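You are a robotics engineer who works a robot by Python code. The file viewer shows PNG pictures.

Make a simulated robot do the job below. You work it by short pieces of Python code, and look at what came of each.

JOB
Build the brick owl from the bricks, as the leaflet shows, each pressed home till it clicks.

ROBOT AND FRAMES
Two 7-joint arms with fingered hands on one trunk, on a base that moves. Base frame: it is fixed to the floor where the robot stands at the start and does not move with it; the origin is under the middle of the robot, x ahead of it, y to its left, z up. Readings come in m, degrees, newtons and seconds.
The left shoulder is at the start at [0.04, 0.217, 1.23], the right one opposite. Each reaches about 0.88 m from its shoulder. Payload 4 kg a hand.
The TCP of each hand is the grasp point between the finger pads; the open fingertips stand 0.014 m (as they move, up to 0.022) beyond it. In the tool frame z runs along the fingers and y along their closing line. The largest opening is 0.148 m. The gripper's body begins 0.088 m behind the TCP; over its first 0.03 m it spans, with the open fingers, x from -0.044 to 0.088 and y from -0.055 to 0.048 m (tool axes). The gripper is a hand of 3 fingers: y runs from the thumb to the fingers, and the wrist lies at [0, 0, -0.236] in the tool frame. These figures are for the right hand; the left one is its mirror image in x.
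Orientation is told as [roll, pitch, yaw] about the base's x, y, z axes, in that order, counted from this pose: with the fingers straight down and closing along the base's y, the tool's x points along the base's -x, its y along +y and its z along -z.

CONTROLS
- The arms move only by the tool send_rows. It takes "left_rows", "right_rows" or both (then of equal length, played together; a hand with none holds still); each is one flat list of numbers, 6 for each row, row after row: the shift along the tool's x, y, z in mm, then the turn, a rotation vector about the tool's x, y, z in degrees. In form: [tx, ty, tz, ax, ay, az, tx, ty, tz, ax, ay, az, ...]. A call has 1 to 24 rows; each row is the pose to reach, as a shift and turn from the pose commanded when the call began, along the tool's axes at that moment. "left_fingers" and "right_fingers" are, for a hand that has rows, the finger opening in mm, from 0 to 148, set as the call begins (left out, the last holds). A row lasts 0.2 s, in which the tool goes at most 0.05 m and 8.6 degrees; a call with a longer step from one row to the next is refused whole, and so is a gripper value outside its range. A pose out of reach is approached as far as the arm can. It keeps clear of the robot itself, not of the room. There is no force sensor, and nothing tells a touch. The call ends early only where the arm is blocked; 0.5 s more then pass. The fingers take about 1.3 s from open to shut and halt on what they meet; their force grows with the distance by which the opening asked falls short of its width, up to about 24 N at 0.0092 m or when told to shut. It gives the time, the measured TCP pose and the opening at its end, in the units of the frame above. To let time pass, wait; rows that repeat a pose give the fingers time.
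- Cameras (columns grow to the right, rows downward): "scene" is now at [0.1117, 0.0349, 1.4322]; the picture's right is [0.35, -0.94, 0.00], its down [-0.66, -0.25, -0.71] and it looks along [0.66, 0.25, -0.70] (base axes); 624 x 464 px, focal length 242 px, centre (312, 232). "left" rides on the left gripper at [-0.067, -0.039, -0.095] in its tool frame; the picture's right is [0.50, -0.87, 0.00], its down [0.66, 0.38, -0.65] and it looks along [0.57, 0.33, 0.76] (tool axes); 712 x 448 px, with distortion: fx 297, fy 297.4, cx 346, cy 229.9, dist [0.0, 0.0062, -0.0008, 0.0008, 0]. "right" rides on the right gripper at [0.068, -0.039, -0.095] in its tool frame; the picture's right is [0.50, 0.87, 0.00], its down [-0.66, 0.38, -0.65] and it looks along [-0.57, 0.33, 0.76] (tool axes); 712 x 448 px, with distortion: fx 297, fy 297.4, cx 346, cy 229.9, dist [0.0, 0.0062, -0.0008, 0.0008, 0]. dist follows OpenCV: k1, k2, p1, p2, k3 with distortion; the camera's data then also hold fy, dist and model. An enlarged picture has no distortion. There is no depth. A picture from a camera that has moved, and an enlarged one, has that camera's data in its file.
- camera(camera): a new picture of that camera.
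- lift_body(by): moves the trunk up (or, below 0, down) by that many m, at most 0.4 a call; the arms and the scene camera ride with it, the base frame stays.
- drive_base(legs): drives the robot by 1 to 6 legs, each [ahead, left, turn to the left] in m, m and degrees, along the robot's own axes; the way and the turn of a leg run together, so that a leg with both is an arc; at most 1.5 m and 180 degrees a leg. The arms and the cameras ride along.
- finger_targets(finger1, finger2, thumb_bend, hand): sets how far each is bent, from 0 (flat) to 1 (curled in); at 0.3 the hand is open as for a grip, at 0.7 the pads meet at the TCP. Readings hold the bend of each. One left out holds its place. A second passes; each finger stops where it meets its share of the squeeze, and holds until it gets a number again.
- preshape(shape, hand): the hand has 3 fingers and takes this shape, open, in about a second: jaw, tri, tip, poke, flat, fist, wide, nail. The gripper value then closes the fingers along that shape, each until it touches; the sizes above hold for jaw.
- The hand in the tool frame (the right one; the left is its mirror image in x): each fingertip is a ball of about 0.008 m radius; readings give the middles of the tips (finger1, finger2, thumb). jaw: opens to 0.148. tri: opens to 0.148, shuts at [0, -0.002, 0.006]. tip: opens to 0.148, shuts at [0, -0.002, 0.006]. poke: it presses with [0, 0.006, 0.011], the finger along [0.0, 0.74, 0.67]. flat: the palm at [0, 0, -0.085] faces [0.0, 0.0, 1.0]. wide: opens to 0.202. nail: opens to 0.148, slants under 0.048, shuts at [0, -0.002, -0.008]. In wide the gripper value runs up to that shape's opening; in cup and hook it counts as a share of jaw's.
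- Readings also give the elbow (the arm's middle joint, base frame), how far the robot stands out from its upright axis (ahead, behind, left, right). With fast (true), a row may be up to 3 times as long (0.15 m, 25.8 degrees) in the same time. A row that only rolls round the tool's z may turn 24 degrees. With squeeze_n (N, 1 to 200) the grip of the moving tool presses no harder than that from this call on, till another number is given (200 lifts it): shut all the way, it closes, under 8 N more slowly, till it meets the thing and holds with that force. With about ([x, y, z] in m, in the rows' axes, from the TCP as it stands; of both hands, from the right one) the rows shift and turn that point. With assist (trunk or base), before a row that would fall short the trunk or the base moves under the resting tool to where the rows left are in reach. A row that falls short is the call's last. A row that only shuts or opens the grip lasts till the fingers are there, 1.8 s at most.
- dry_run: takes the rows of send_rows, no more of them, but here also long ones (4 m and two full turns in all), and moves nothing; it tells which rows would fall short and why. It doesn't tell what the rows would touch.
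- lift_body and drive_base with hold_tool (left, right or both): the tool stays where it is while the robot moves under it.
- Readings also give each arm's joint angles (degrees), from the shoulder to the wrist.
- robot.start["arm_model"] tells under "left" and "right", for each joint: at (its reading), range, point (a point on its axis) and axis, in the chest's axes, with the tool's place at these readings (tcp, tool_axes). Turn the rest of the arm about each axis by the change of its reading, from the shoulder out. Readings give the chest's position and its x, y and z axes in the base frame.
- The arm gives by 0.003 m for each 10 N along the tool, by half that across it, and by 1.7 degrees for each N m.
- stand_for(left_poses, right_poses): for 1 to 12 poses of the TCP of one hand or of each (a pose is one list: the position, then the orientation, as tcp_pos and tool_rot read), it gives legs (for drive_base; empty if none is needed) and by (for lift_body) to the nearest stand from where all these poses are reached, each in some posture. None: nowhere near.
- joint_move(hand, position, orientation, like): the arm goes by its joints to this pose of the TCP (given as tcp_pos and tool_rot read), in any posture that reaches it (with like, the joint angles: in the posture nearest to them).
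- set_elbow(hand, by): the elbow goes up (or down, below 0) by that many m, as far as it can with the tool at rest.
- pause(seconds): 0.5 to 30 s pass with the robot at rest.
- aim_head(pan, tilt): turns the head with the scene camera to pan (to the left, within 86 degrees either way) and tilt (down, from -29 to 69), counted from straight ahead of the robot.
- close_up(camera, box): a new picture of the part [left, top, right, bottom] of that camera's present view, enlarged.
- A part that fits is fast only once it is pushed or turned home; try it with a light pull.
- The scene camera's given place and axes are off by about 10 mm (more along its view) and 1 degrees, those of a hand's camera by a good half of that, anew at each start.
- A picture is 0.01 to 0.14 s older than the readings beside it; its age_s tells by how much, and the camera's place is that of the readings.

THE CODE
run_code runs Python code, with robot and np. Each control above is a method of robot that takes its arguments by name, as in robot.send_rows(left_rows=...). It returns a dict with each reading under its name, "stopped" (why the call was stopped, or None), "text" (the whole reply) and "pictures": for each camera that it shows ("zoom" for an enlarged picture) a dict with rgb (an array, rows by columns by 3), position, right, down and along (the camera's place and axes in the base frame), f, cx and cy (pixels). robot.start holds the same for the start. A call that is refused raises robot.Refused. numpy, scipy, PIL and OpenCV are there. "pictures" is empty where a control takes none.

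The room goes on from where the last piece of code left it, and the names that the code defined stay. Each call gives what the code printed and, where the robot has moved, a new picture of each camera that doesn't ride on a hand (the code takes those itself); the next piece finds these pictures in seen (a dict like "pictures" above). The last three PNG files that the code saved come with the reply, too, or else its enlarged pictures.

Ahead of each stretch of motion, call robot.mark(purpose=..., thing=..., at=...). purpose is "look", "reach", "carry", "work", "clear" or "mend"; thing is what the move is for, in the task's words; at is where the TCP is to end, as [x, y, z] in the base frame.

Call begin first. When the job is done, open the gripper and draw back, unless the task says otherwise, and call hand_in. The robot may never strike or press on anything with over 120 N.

Request:
begin()

```text
The code runs in /workdir/runs/start0.
clock: 0.0
left_tcp_pos: [0.3374, 0.3988, 1.1368]
left_tool_rot: [0.0, 0.1, -0.1]
left_gripper_width: 0.1479
left_shape: jaw
left_bend: [0.3, 0.3, 0.3]
left_fingertips: [[-0.0713, 0.0414, 0.0062], [0.0711, 0.0408, 0.0065], [-0.0007, -0.0811, 0.0064]]
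left_joint angles: [-6.0, 120.3, 12.2, 121.9, -89.8, 94.0, -84.3]
left_elbow: [0.09, 0.5288, 1.4143]
right_tcp_pos: [0.3828, 0.0142, 1.1548]
right_tool_rot: [0.0, 0.2, -0.1]
right_gripper_width: 0.1479
right_shape: jaw
right_bend: [0.3, 0.3, 0.3]
right_fingertips: [[0.0708, 0.041, 0.0051], [-0.0714, 0.0409, 0.0062], [-0.0005, -0.0815, 0.0057]]
right_joint angles: [103.5, 11.1, -74.9, 106.3, -118.2, 128.7, 142.9]
right_elbow: [0.3929, -0.2597, 1.3231]
trunk travel left (down, up): [-0.4, 0.106]
robot x, y, heading: [-0.0024, 0.0018, 0.0]
stands out: [0.468, 0.276, 0.612, 0.318]
chest position: [0.0045, 0.0023, 1.2296]
chest axes: [[1.0, 0.0, -0.0036], [0.0, 1.0, -0.0018], [0.0036, 0.0018, 1.0]]
head pan, tilt: [20.5, 44.6]
at 0 s; pictures: scene
```

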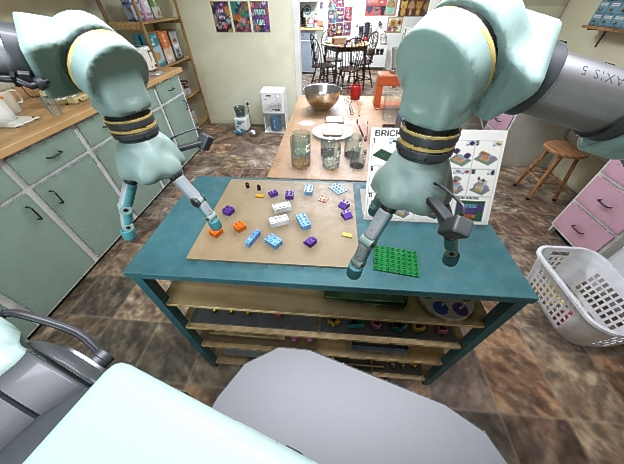

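```python
from PIL import Image
import cv2, json
print({k:(v if k not in('pictures','arm_model','text') else '') for k,v in robot.start.items()})
def save(p,name,scale=1):
    im=Image.fromarray(p['rgb'] if isinstance(p,dict) else p)
    if scale!=1: im=im.resize((int(im.width*scale),int(im.height*scale)),Image.LANCZOS)
    im.save(name)
s=robot.start['pictures']['scene']
print({k:v for k,v in s.items() if k!='rgb'})
z=robot.close_up(camera='scene',box=[180,160,380,290])
print(z['text']); print({k:v for k,v in z['pictures']['zoom'].items() if k!='rgb'}, z['pictures']['zoom']['rgb'].shape)
save(z['pictures']['zoom'],'a.png')
z2=robot.close_up(camera='scene',box=[350,115,520,240])
save(z2['pictures']['zoom'],'b.png')
r=robot.camera(camera='right'); save(r['pictures']['right'],'c.png')
print(r['text'])
```

```text
{'stopped': None, 'text': '', 'clock': 0.0, 'left_tcp_pos': [0.3374, 0.3988, 1.1368], 'left_tool_rot': [0.0, 0.1, -0.1], 'left_gripper_width': 0.1479, 'left_shape': 'jaw', 'left_bend': [0.3, 0.3, 0.3], 'left_fingertips': [[-0.0713, 0.0414, 0.0062], [0.0711, 0.0408, 0.0065], [-0.0007, -0.0811, 0.0064]], 'left_joint angles': [-6.0, 120.3, 12.2, 121.9, -89.8, 94.0, -84.3], 'left_elbow': [0.09, 0.5288, 1.4143], 'right_tcp_pos': [0.3828, 0.0142, 1.1548], 'right_tool_rot': [0.0, 0.2, -0.1], 'right_gripper_width': 0.1479, 'right_shape': 'jaw', 'right_bend': [0.3, 0.3, 0.3], 'right_fingertips': [[0.0708, 0.041, 0.0051], [-0.0714, 0.0409, 0.0062], [-0.0005, -0.0815, 0.0057]], 'right_joint angles': [103.5, 11.1, -74.9, 106.3, -118.2, 128.7, 142.9], 'right_elbow': [0.3929, -0.2597, 1.3231], 'trunk travel left (down, up)': [-0.4, 0.106], 'robot x, y, heading': [-0.0024, 0.0018, 0.0], 'stands out': [0.468, 0.276, 0.612, 0.318], 'chest position': [0.0045, 0.0023, 1.2296], 'chest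 axes': [[1.0, 0.0, -0.0036], [0.0, 1.0, -0.0018], [0.0036, 0.0018, 1.0]], 'head pan, tilt': [20.5, 44.6], 'pictures': '', 'arm_model': ''}
{'position': array([0.1117, 0.0349, 1.4322]), 'right': array([ 3.508e-01, -9.364e-01,  4.000e-04]), 'down': array([-0.6597, -0.2474, -0.7097]), 'along': array([ 0.6647,  0.2487, -0.7045]), 'f': 241.9, 'cx': 312.0, 'cy': 232.0, 'age_s': 0.104}
3.12 times; it has an f, cx and cy of its own
{'position': array([0.1117, 0.0349, 1.4322]), 'right': array([ 3.508e-01, -9.364e-01,  4.000e-04]), 'down': array([-0.6597, -0.2474, -0.7097]), 'along': array([ 0.6647,  0.2487, -0.7045]), 'f': 754.8, 'cx': 411.8, 'cy': 253.8, 'age_s': 0.104} (464, 624, 3)
taken
at 0 s; pictures: a.png, b.png, c.png
```

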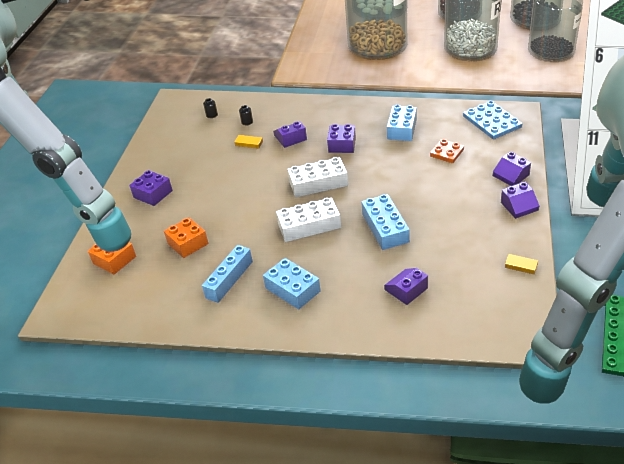

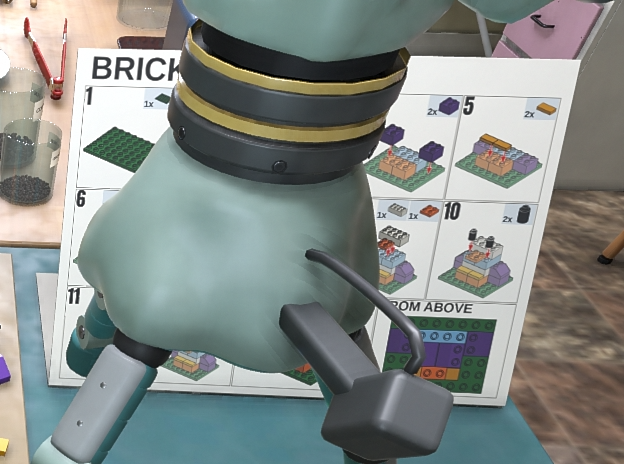

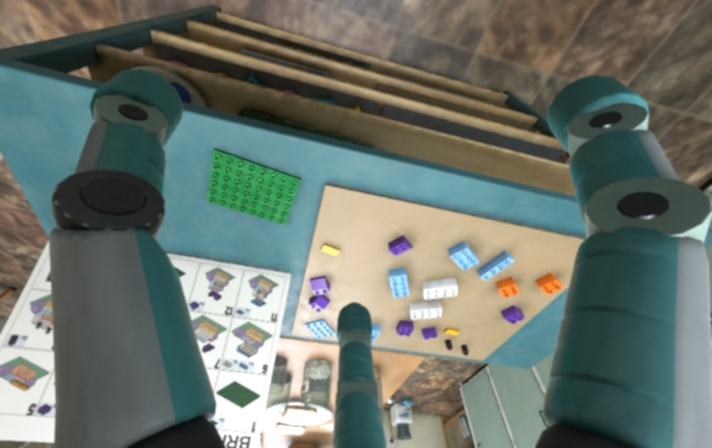

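```python
l=robot.camera(camera='left'); save(l['pictures']['left'],'a.png')
print({k:v for k,v in l['pictures']['left'].items() if k!='rgb'})
print({k:v for k,v in r['pictures']['right'].items() if k!='rgb'})
z=robot.close_up(camera='right',box=[0,220,360,448])
save(np.rot90(z['pictures']['zoom']['rgb'],2),'b.png',1.5)
print(json.dumps(robot.start['arm_model'],default=lambda o:np.array(o).tolist()))
```

```text
{'position': array([0.4042, 0.3591, 1.2307]), 'right': array([-5.004e-01, -8.658e-01, -4.000e-04]), 'down': array([-0.6559,  0.3788,  0.653 ]), 'along': array([-0.5652,  0.3269, -0.7574]), 'f': 297.0, 'cx': 346.0, 'cy': 229.9, 'fy': 297.4, 'dist': array([ 0.    ,  0.0062, -0.0008,  0.0008,  0.    ]), 'model': 'radial', 'age_s': 0.099}
{'position': array([ 0.3143, -0.0244,  1.2518]), 'right': array([-0.4988,  0.8667,  0.0014]), 'down': array([0.657 , 0.3772, 0.6527]), 'along': array([ 0.5652,  0.3265, -0.7576]), 'f': 297.0, 'cx': 346.0, 'cy': 229.9, 'fy': 297.4, 'dist': array([ 0.    ,  0.0062, -0.0008,  0.0008,  0.    ]), 'model': 'radial', 'age_s': 0.114}
{"left": {"at": [-5.95, 120.26, 12.21, 121.88, -89.81, 93.98, -84.28], "range": [[-66.0, 170.0], [-23.0, 147.0], [-147.0, 147.0], [2.0, 144.0], [-164.0, 164.0], [-164.0, 164.0], [-172.0, 172.0]], "point": [[0.0356, 0.1442, 0.0012], [0.0356, 0.2144, 0.0013], [0.0411, 0.3089, 0.0564], [0.0838, 0.5263, 0.1875], [0.1732, 0.4981, 0.1844], [0.3271, 0.3949, 0.1477], [0.3274, 0.395, 0.0927]], "axis": [[0.0, -1.0, -0.0018], [0.995, 0.0002, -0.1001], [-0.0504, -0.8629, -0.5029], [0.126, 0.494, -0.8603], [-0.8147, 0.5463, 0.1944], [0.083, 0.8603, 0.503], [-0.0063, -0.0026, 1.0]], "slides": [false, false, false, false, false, false, false], "tcp": [0.3286, 0.3955, -0.088], "tool_axes": [[-1.0, -0.0001, -0.0063], [-0.0002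, 1.0, 0.0026], [0.0063, 0.0026, -1.0]]}, "right": {"at": [103.48, 11.15, -74.92, 106.31, -118.16, 128.7, 142.92], "range": [[-66.0, 170.0], [-23.0, 147.0], [-147.0, 147.0], [2.0, 144.0], [-164.0, 164.0], [-164.0, 164.0], [-172.0, 172.0]], "point": [[0.0356, -0.1486, 0.0007], [0.0356, -0.2187, 0.0006], [0.14, -0.24, 0.026], [0.3873, -0.261, 0.0942], [0.4023, -0.173, 0.1231], [0.3734, 0.0089, 0.1649], [0.3737, 0.0091, 0.1099]], "axis": [[0.0, -1.0, -0.0018], [0.2365, 0.0017, -0.9716], [0.9533, -0.1937, 0.2317], [-0.2773, -0.2569, 0.9258], [-0.1528, 0.9631, 0.2215], [-0.6873, 0.5256, -0.5014], [0.0046, 0.0037, -1.0]], "slides": [false, false, false, false, false, false, false], "tcp": [0.3745, 0.0098, -0.0707], "tool_axes": [[-1.0, 0.0025, -0.0045], [0.0025, 1.0, 0.0037], [0.0046, 0.0037, -1.0]]}}
at 0 s; pictures: a.png, b.png
```

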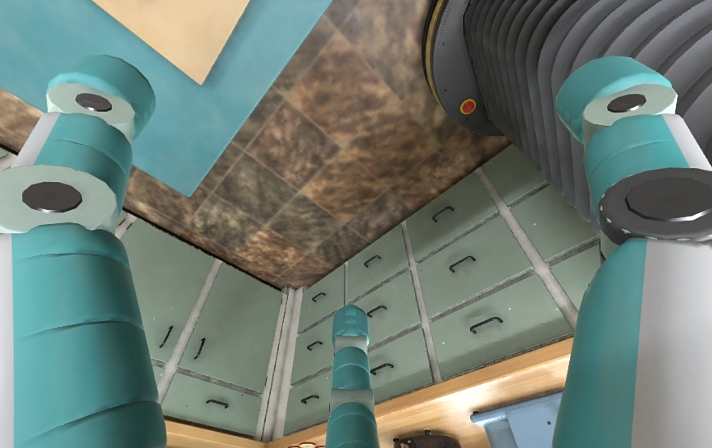

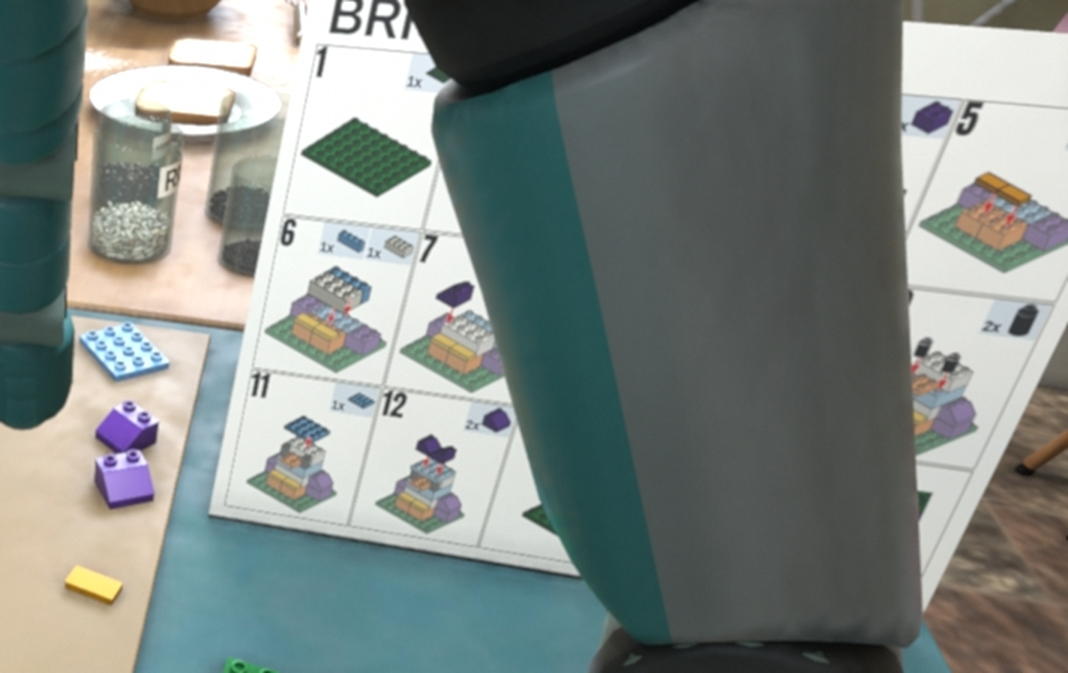

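```python
from scipy.spatial.transform import Rotation as Rot
np.set_printoptions(precision=4,suppress=True,linewidth=160)
R0=np.diag([-1.,1,-1])
def rpy2R(rpy): return Rot.from_euler('xyz',rpy,degrees=True).as_matrix()@R0
def R2rpy(R): return Rot.from_matrix(R@R0.T).as_euler('xyz',degrees=True)
def ray(p,u,v):
    fx=p['f']; fy=p.get('fy',fx)
    x=(u-p['cx'])/fx; y=(v-p['cy'])/fy
    if 'dist' in p and p['dist'] is not None:
        K=np.array([[fx,0,p['cx']],[0,fy,p['cy']],[0,0,1]])
        x,y=cv2.undistortPoints(np.array([[[u,v]]],float),K,np.array(p['dist'],float))[0,0]
    d=x*np.array(p['right'])+y*np.array(p['down'])+np.array(p['along'])
    return np.array(p['position']),d/np.linalg.norm(d)
def onz(p,u,v,z):
    o,d=ray(p,u,v); return o+d*(z-o[2])/d[2]
def proj(p,X):
    X=np.atleast_2d(X)-np.array(p['position'])
    c=np.stack([X@p['right'],X@p['down'],X@p['along']],1)
    fx=p['f']; fy=p.get('fy',fx)
    if 'dist' in p and p['dist'] is not None:
        K=np.array([[fx,0,p['cx']],[0,fy,p['cy']],[0,0,1]])
        return cv2.projectPoints(c,np.zeros(3),np.zeros(3),K,np.array(p['dist'],float))[0][:,0]
    return np.stack([fx*c[:,0]/c[:,2]+p['cx'],fy*c[:,1]/c[:,2]+p['cy']],1)
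def tri(obs):
    A=np.zeros((3,3));b=np.zeros(3);rs=[]
    for p,u,v in obs:
        o,d=ray(p,u,v);M=np.eye(3)-np.outer(d,d);A+=M;b+=M@o;rs.append((o,M))
    X=np.linalg.solve(A,b); return X,[round(float(np.linalg.norm(M@(X-o))),4) for o,M in rs]
rp=r['pictures']['right']
for a,b in [((376,246),(287,224)),((417,251),(208,203)),((419,277),(213,149)),((373,271),(300,177)),((347,235),(330,249)),((247.5,185),(465,350)),((359,266),(326,184)),((231,179),(483,361)),((239,226),(507,287))]:
    print(tri([(s,*a),(rp,*b)]))
zp=robot.close_up(camera='scene',box=[362,230,432,290])['pictures']['zoom']; save(zp,'a.png',1.5)
zr=robot.close_up(camera='right',box=[190,135,320,235])['pictures']['zoom']; save(zr,'b.png',1.5)
```

```text
(array([0.5387, 0.0265, 0.988 ]), [0.0013, 0.0013])
(array([ 0.481 , -0.05  ,  1.0662]), [0.0008, 0.0008])
(array([ 0.4872, -0.075 ,  0.984 ]), [0.0039, 0.0039])
(array([0.4995, 0.0192, 0.9425]), [0.001, 0.001])
(array([0.594 , 0.1095, 0.9411]), [0.0034, 0.0034])
(array([0.7317, 0.5203, 0.9275]), [0.0017, 0.0017])
(array([0.4921, 0.0519, 0.9502]), [0.0034, 0.0034])
(array([0.7624, 0.6149, 0.9155]), [0.0001, 0.0001])
(array([0.5381, 0.4342, 0.9198]), [0.002, 0.002])
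at 0 s; pictures: a.png, b.png
```

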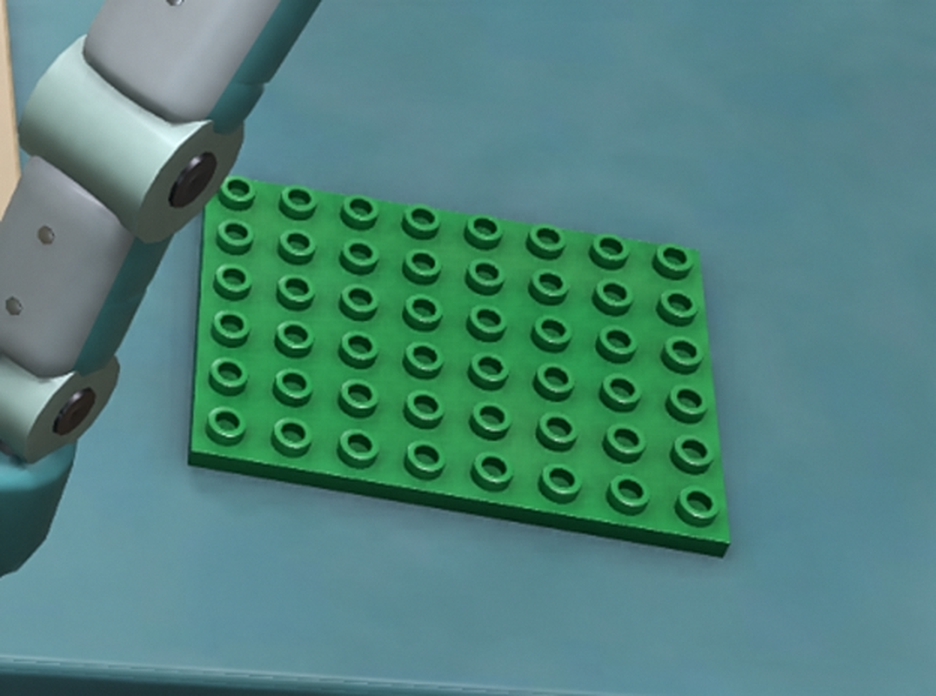

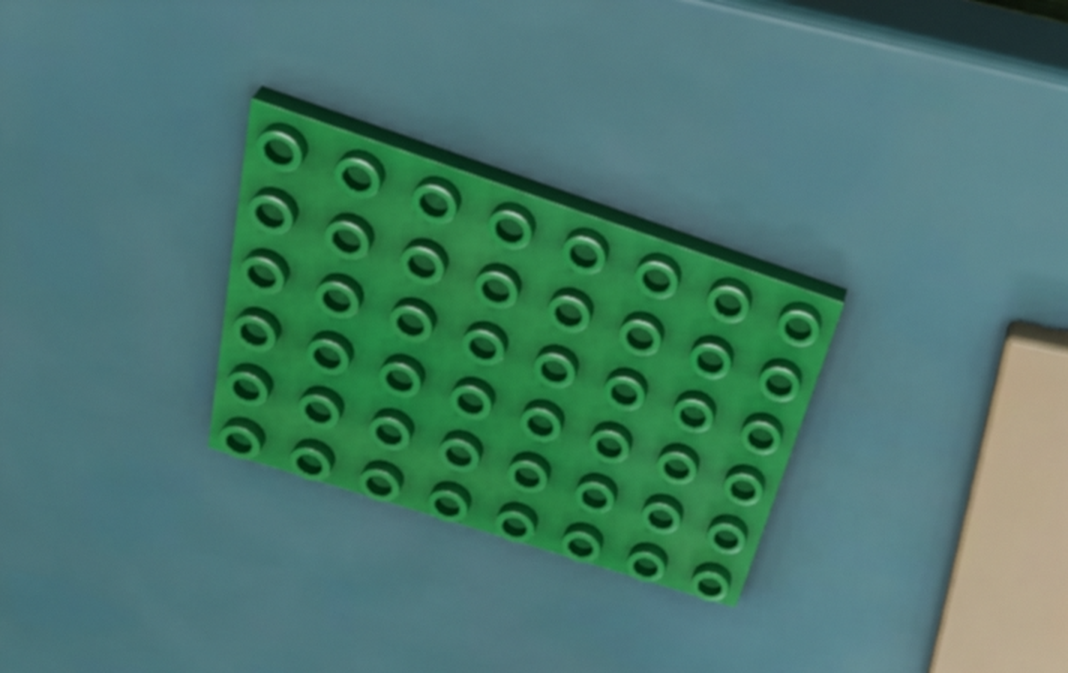

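```python
def Kof(p): return np.array([[p['f'],0,p['cx']],[0,p.get('fy',p['f']),p['cy']],[0,0,1.]])
def camR(p): 
    M=np.stack([p['right'],p['down'],p['along']],1); U,_,Vt=np.linalg.svd(M); return U@Vt
def pnp(p,obj,img):
    obj=np.array(obj,float);img=np.array(img,float)
    ok,rv,tv=cv2.solvePnP(obj,img,Kof(p),None,flags=cv2.SOLVEPNP_IPPE if np.ptp(obj[:,2])<1e-9 else cv2.SOLVEPNP_SQPNP)
    rv,tv=cv2.solvePnPRefineLM(obj,img,Kof(p),None,rv,tv)
    e=cv2.projectPoints(obj,rv,tv,Kof(p),None)[0][:,0]-img
    Rc=camR(p); return Rc@cv2.Rodrigues(rv)[0], Rc@tv[:,0]+p['position'], np.abs(e).max()
# plate coords: i to the right (0..7), j away (0..5)
P=0.016
sc={(0,0):(226,423),(7,0):(696,504),(0,5):(237,188),(7,5):(673,258),(3,0):(424,457),(3,5):(421,218),(0,2):(231,325),(7,2):(686,401)}
rc={(7,0):(282,147),(0,0):(799,327),(7,5):(241,439),(0,5):(710,584),(3,0):(585,253),(3,5):(516,523),(0,2):(762,436),(7,2):(264,272)}
for p,d in((zp,sc),(zr,rc)):
    R,t,e=pnp(p,[((i-3.5)*P,(j-2.5)*P,0) for i,j in d],np.array(list(d.values()))/1.5)
    print(Rot.from_matrix(R).as_euler('xyz',degrees=True),t,e)
for k in sc: print(k,tri([(zp,*(np.array(sc[k])/1.5)),(zr,*(np.array(rc[k])/1.5))]))
for nm,uv in dict(mat_nl=(189,258),mat_nr=(358,266),mat_fl=(231,179),mat_fr=(353,183),tab_nl=(125,273),tab_nr=(537,298),tab_fl=(195,176),leaf_bl=(367,219),leaf_br=(488,225)).items(): print(nm,onz(s,*uv,0.90))
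```

```text
[  0.1257  -0.2844 -82.2797] [ 0.6223 -0.0394  0.8702] 0.3155112691523527
[ -0.2107   0.8464 -82.4207] [ 0.6061 -0.0225  0.8681] 0.5129332017148727
(0, 0) (array([0.4995, 0.0148, 0.962 ]), [0.0003, 0.0003])
(7, 0) (array([ 0.4833, -0.0664,  0.9984]), [0.0037, 0.0037])
(0, 5) (array([0.5564, 0.023 , 0.9687]), [0.0022, 0.0022])
(7, 5) (array([ 0.4943, -0.0503,  1.0472]), [0.0003, 0.0003])
(3, 0) (array([ 0.4928, -0.0222,  0.9776]), [0.0013, 0.0013])
(3, 5) (array([ 0.5383, -0.0134,  0.9936]), [0.0016, 0.0016])
(0, 2) (array([0.5207, 0.018 , 0.9669]), [0.0006, 0.0006])
(7, 2) (array([ 0.4899, -0.0597,  1.0178]), [0.0025, 0.0025])
mat_nl [0.3948 0.5107 0.9   ]
mat_nr [0.5344 0.0586 0.9   ]
mat_fl [0.7821 0.6323 0.9   ]
mat_fr [0.9259 0.1679 0.9   ]
tab_nl [0.2934 0.6352 0.9   ]
tab_nr [ 0.5925 -0.374   0.9   ]
tab_fl [0.7496 0.7823 0.9   ]
leaf_bl [0.7347 0.0741 0.9   ]
leaf_br [ 0.8427 -0.2963  0.9   ]
at 0 s; pictures: none, as the robot has not moved
```

```python
import time
def zoom(cam,box): return robot.close_up(camera=cam,box=[float(b) for b in box])['pictures']['zoom']
Z0=[zoom('scene',b) for b in ([200,175,304,252],[262,175,366,252])]
save(Z0[0],'a.png',1.6); save(Z0[1],'b.png',1.6)
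for nm,uv in dict(mat_nl=(189,258),mat_nr=(358,266),mat_fl=(231,179),mat_fr=(353,183),tab_nl=(125,273),tab_nr=(537,298),tab_fl=(195,176),leaf_bl=(367,219),leaf_br=(488,225)).items(): print(nm,onz(s,*uv,0.86))
```

```text
mat_nl [0.4161 0.5465 0.86  ]
mat_nr [0.5661 0.0604 0.86  ]
mat_fl [0.8325 0.6772 0.86  ]
mat_fr [0.9871 0.1779 0.86  ]
tab_nl [0.3071 0.6803 0.86  ]
tab_nr [ 0.6286 -0.4047  0.86  ]
tab_fl [0.7976 0.8384 0.86  ]
leaf_bl [0.7815 0.0771 0.86  ]
leaf_br [ 0.8976 -0.3212  0.86  ]
at 0 s; pictures: a.png, b.png
```

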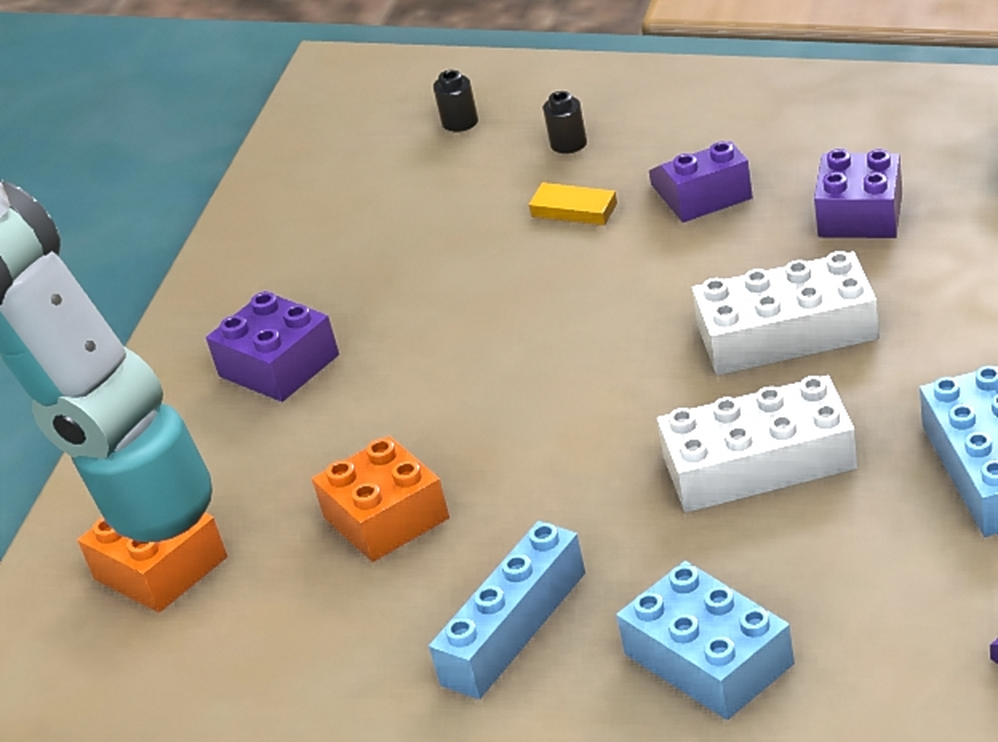

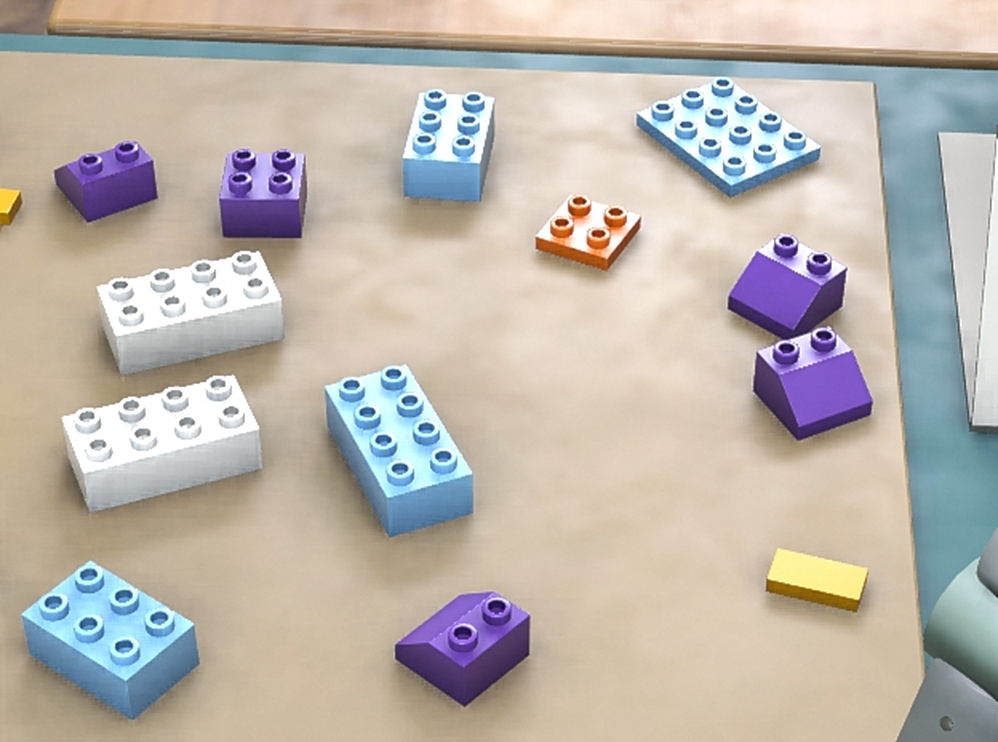

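```python
ZT=0.861
items={'orangeA':(0,(150,535),.02),'orangeB':(0,(374,471),.023),'purpA':(0,(265,319),.023),'purpB':(0,(857,169),.023),'blk1':(0,(450,77),.023),'blk2':(0,(561,98),.023),
'tileA':(0,(573,196),.006),'slopeA':(0,(697,155),.02),'whiteA':(0,(782,289),.023),'whiteB':(0,(753,416),.023),'b14':(0,(503,582),.023),'b23A':(0,(702,613),.023),
'b23B':(1,(449,121),.023),'p34':(1,(728,124),.01),'p22':(1,(589,220),.01),'slopeB':(1,(795,265),.02),'slopeC':(1,(808,357),.02),'b24':(1,(396,423),.023),'slopeD':(1,(472,618),.02),'tileB':(1,(818,572),.006)}
th=np.radians(18); nrm=np.array([np.cos(th),np.sin(th)]); lat=np.array([-np.sin(th),np.cos(th)])
POS={}
for k,(i,uv,h) in items.items():
    X=onz(Z0[i],uv[0]/1.6,uv[1]/1.6,ZT+h); POS[k]=X; print(k,X, 'd,u',round(X[:2]@nrm,3),round(X[:2]@lat,3))
for nm,X in dict(plate=[0.615,-0.033],tab_nl=[0.3071,0.6803],tab_nr=[0.6286,-0.4047],leaf_bl=[0.7815,0.0771],leaf_br=[0.8976,-0.3212]).items(): print(nm,np.dot(X,nrm),np.dot(X,lat))
AM=robot.start['arm_model']
def fk(hand,q,full=False):
    m=AM[hand]; T=np.eye(4); pts=[]
    for i in range(7):
        a=np.array(m['axis'][i]);a=a/np.linalg.norm(a);p=np.array(m['point'][i])
        pts.append(T[:3,:3]@p+T[:3,3])
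        R=Rot.from_rotvec(a*np.radians(q[i]-m['at'][i])).as_matrix()
        Ti=np.eye(4);Ti[:3,:3]=R;Ti[:3,3]=p-R@p;T=T@Ti
    Rt=T[:3,:3]@np.array(m['tool_axes']).T; pt=T[:3,:3]@np.array(m['tcp'])+T[:3,3]
    return (pt,Rt,pts) if full else (pt,Rt)
print(fk('left',AM['left']['at']))
for h in('left','right'):
    p=np.array(AM[h]['point']); print(np.linalg.norm(p[3]-p[1]),np.linalg.norm(p[5]-p[3]),np.linalg.norm(p[5]-np.array(AM[h]['tcp'])))
zb=zoom('scene',[100,250,560,464]); save(zb,'a.png',1.5)
```

```text
orangeA [0.5279 0.5253 0.881 ] d,u 0.664 0.336
orangeB [0.5794 0.4694 0.884 ] d,u 0.696 0.267
purpA [0.6367 0.5532 0.884 ] d,u 0.777 0.329
purpB [0.8007 0.3862 0.884 ] d,u 0.881 0.12
blk1 [0.8006 0.5739 0.884 ] d,u 0.939 0.298
blk2 [0.8033 0.5224 0.884 ] d,u 0.925 0.249
tileA [0.7643 0.4978 0.867 ] d,u 0.881 0.237
slopeA [0.7905 0.453  0.881 ] d,u 0.892 0.187
whiteA [0.7204 0.3809 0.884 ] d,u 0.803 0.14
whiteB [0.6515 0.3592 0.884 ] d,u 0.731 0.14
b14 [0.548  0.3999 0.884 ] d,u 0.645 0.211
b23A [0.5584 0.3319 0.884 ] d,u 0.634 0.143
b23B [0.8584 0.328  0.884 ] d,u 0.918 0.047
p34 [0.9153 0.2243 0.871 ] d,u 0.94 -0.069
p22 [0.8314 0.2577 0.871 ] d,u 0.87 -0.012
slopeB [0.8192 0.1705 0.881 ] d,u 0.832 -0.091
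slopeC [0.7678 0.1517 0.881 ] d,u 0.777 -0.093
b24 [0.6777 0.2785 0.884 ] d,u 0.731 0.055
slopeD [0.6008 0.2207 0.881 ] d,u 0.64 0.024
tileB [0.675  0.1222 0.867 ] d,u 0.68 -0.092
plate 0.5747021967071462 -0.22143031657833273
tab_nl 0.5022937174275184 0.5521046290630466
tab_nr 0.47277494851959234 -0.5791406548087406
leaf_bl 0.767075877750971 -0.16817032369766505
leaf_br 0.7544120704332967 -0.582853007184956
(array([ 0.3286,  0.3955, -0.088 ]), array([[-1.    , -0.0002,  0.0063],
       [-0.0001,  1.    ,  0.0026],
       [-0.0063,  0.0026, -1.    ]]))
0.3664359289152743 0.27936515530752937 0.23570553663416563
0.36639205777418266 0.2793523044472696 0.2356042868879936
at 0 s; pictures: a.png
```

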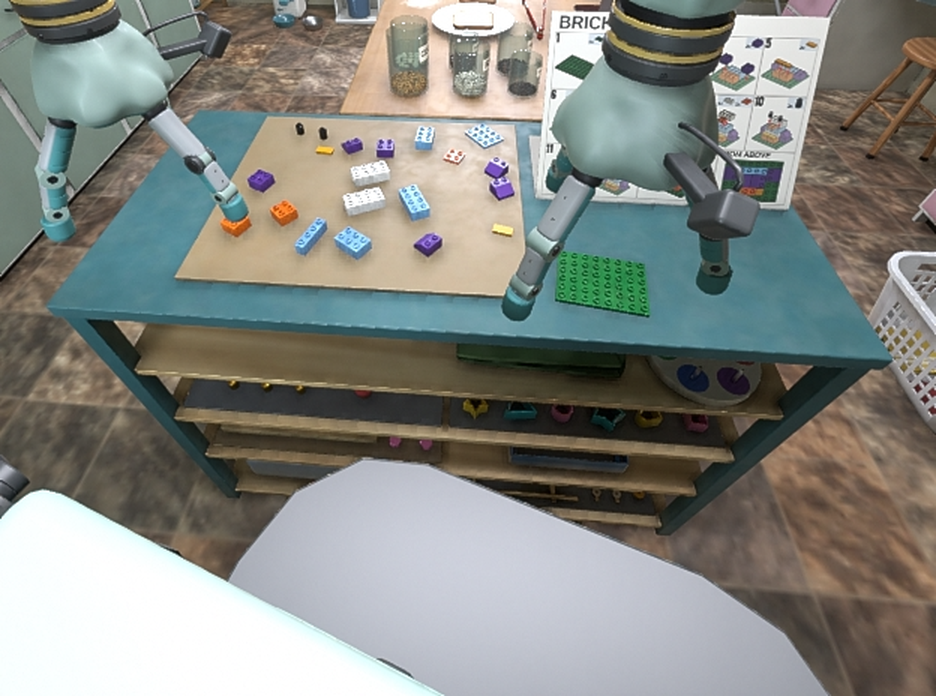

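```python
ST={'last':robot.start}
CMD={h:(np.array(robot.start[h+'_tcp_pos']),rpy2R(robot.start[h+'_tool_rot'])) for h in('left','right')}
def meas(h,res=None):
    res=res or ST['last']; return np.array(res[h+'_tcp_pos']),rpy2R(res[h+'_tool_rot'])
def show(res,h='left'):
    print('t',res['clock'],'stopped',res['stopped'],'|',h,res[h+'_tcp_pos'],res[h+'_tool_rot'],'w',res[h+'_gripper_width'],'bend',res[h+'_bend'],'q',res[h+'_joint angles'])
def rows_from(h,poses):
    p0,Rc=CMD[h]; out=[]
    for p,R in poses:
        out+=list(Rc.T@(np.array(p)-p0)*1000)+list(Rot.from_matrix(Rc.T@R).as_rotvec(degrees=True))
    return [float(x) for x in out]
def line(p0,Ra,p1,Rb,n,ease=True):
    rv=Rot.from_matrix(Ra.T@Rb).as_rotvec(); out=[]
    for k in range(1,n+1):
        t=k/n
        if ease: t=0.5*t+0.5*(1-np.cos(np.pi*t))/2
        out.append((p0+(np.array(p1)-p0)*t,Ra@Rot.from_rotvec(rv*t).as_matrix()))
    return out
def send(h,poses,fingers=None,**kw):
    a={h+'_rows':rows_from(h,poses)}
    if fingers is not None: a[h+'_fingers']=float(fingers)
    res=robot.send_rows(**a,**kw); ST['last']=res
    CMD[h]=(np.array(poses[-1][0],float),poses[-1][1])
    if res['stopped']: print('STOPPED',res['text'])
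    return res
p,R=CMD['right']
ps=line(p,R,[0.27,-0.33,1.16],rpy2R([0,0,-20]),11)
print(robot.dry_run(right_rows=rows_from('right',ps))['text'])
robot.mark(purpose='look',thing='leaflet',at=[0.27,-0.33,1.16])
res=send('right',ps); print(res['text'])
z=zoom('scene',[360,120,510,232]); save(z,'a.png',2)
```

```text
every row is in reach
right fingertips at the last pose, as now bent (base frame): [[0.216, -0.269, 1.154], [0.349, -0.317, 1.154], [0.24, -0.409, 1.154]]
clock: 3.5
left_tcp_pos: [0.3375, 0.3991, 1.1378]
left_tool_rot: [0.1, 0.1, -0.1]
left_gripper_width: 0.1479
left_shape: jaw
left_bend: [0.3, 0.3, 0.3]
left_fingertips: [[-0.0713, 0.0414, 0.0062], [0.0711, 0.0408, 0.0065], [-0.0007, -0.0811, 0.0064]]
left_joint angles: [-6.3, 120.3, 12.2, 121.5, -89.7, 93.9, -84.6]
left_elbow: [0.0896, 0.5292, 1.4186]
right_tcp_pos: [0.2675, -0.3312, 1.1594]
right_tool_rot: [0.0, 0.3, -19.9]
right_gripper_width: 0.1479
right_shape: jaw
right_bend: [0.3, 0.3, 0.3]
right_fingertips: [[0.0708, 0.041, 0.0051], [-0.0714, 0.0409, 0.0062], [-0.0005, -0.0815, 0.0057]]
right_joint angles: [109.8, 74.4, -70.4, 136.9, -113.4, 144.2, 122.8]
right_elbow: [0.152, -0.5606, 1.2837]
right joints allow a turn about the tool's z of: [60.0, -300.0]
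trunk travel left (down, up): [-0.4, 0.106]
robot x, y, heading: [-0.0024, 0.0018, 0.0]
stands out: [0.432, 0.276, 0.61, 0.63]
chest position: [0.0035, -0.0002, 1.2297]
chest axes: [[1.0, 0.0, -0.0026], [0.0, 1.0, -0.0001], [0.0026, 0.0001, 1.0]]
head pan, tilt: [20.5, 44.6]
at 4 s; pictures: scene, a.png
```

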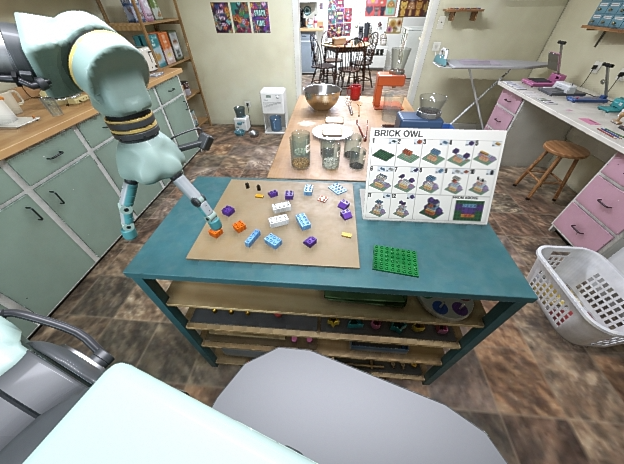

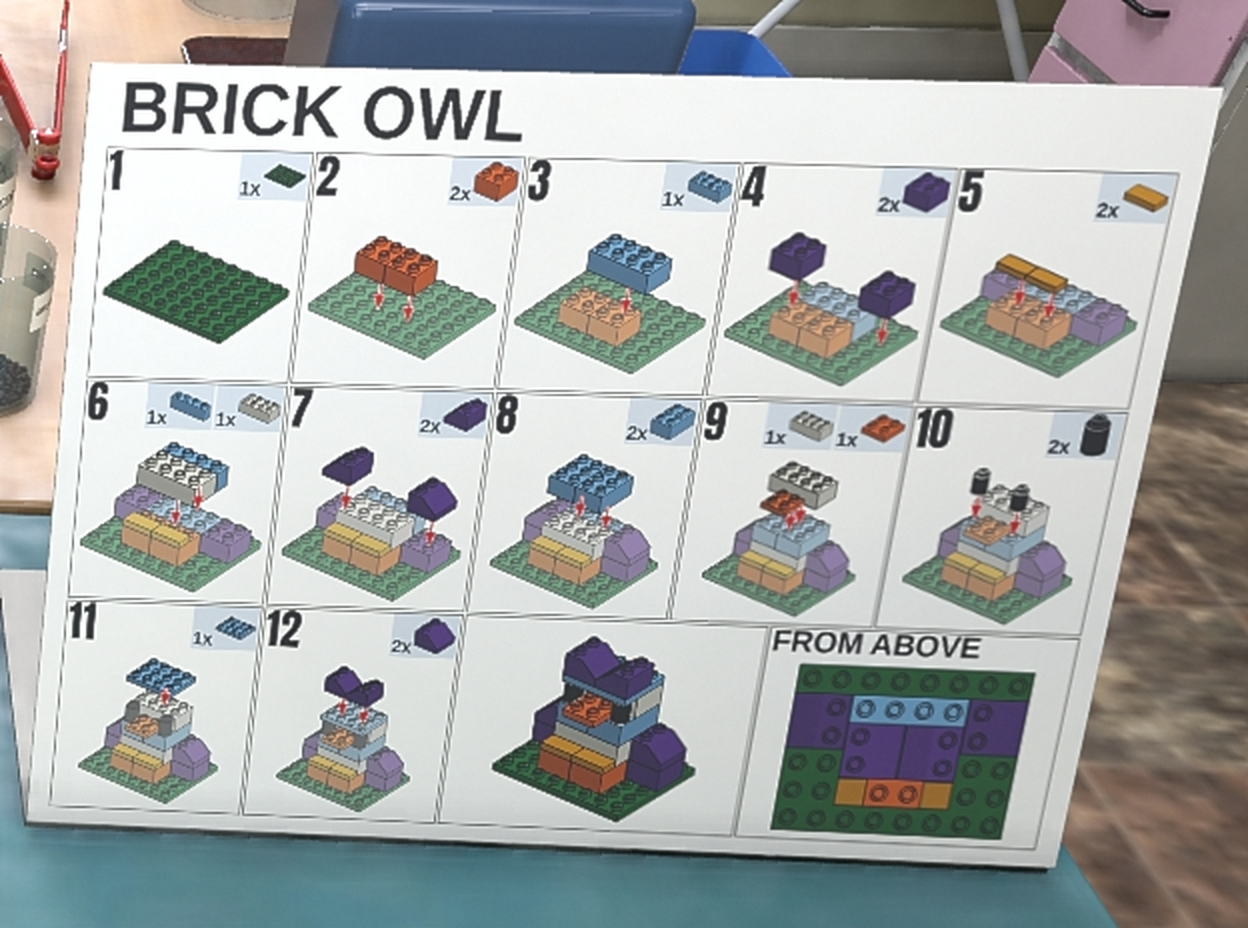

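```python
za=zoom('scene',[362,136,450,225]); zb=zoom('scene',[425,136,510,228])
save(za,'a.png',2.2); save(zb,'b.png',2.2)
r2=robot.camera(camera='right')['pictures']['right']; save(r2,'c.png',1.5)
lp=l['pictures']['left']
for uv in [(424,40),(430,80),(445,108),(470,130),(430,5)]:
    print([ (round(float(np.linalg.norm(onz(lp,*uv,zz)[:2])),3)) for zz in (0.05,0.15,0.25,0.35)], onz(lp,*uv,0.25))
for uv in [(0,62),(250,124),(350,150),(560,195)]:
    X=onz(rp,*uv,0.86); print('edge',X,X[:2]@np.array([np.cos(np.radians(17)),np.sin(np.radians(17))]))
for uv in [(190,196),(333,0)]:
    X=onz(lp,*uv,0.86); print('edgeL',X,X[:2]@np.array([np.cos(np.radians(17)),np.sin(np.radians(17))]))
for uv in [(218,8),(505,92)]:
    X=onz(rp,*uv,0.0); print('foot',X,X[:2]@np.array([np.cos(np.radians(17)),np.sin(np.radians(17))]))
```

```text
[0.25, 0.273, 0.296, 0.32] [0.1712 0.2416 0.25  ]
[0.242, 0.254, 0.27, 0.289] [0.0641 0.2618 0.25  ]
[0.26, 0.251, 0.251, 0.26] [-0.0393  0.2481  0.25  ]
[0.313, 0.276, 0.249, 0.234] [-0.1521  0.1977  0.25  ]
[0.264, 0.288, 0.311, 0.334] [0.2375 0.2008 0.25  ]
edge [ 0.5846 -0.3313  0.86  ] 0.4622451162738255
edge [ 0.5092 -0.0592  0.86  ] 0.4696940600596167
edge [0.4748 0.0751 0.86  ] 0.4760056045541844
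edge [0.3757 0.4013 0.86  ] 0.4766276321885676
edgeL [0.3027 0.6885 0.86  ] 0.49080244278811397
edgeL [0.393  0.3807 0.86  ] 0.4871231952231914
foot [ 0.6081 -0.353   0.    ] 0.47831118380094517
foot [0.3093 0.7024 0.    ] 0.5011531176486879
at 4 s; pictures: a.png, b.png, c.png
```

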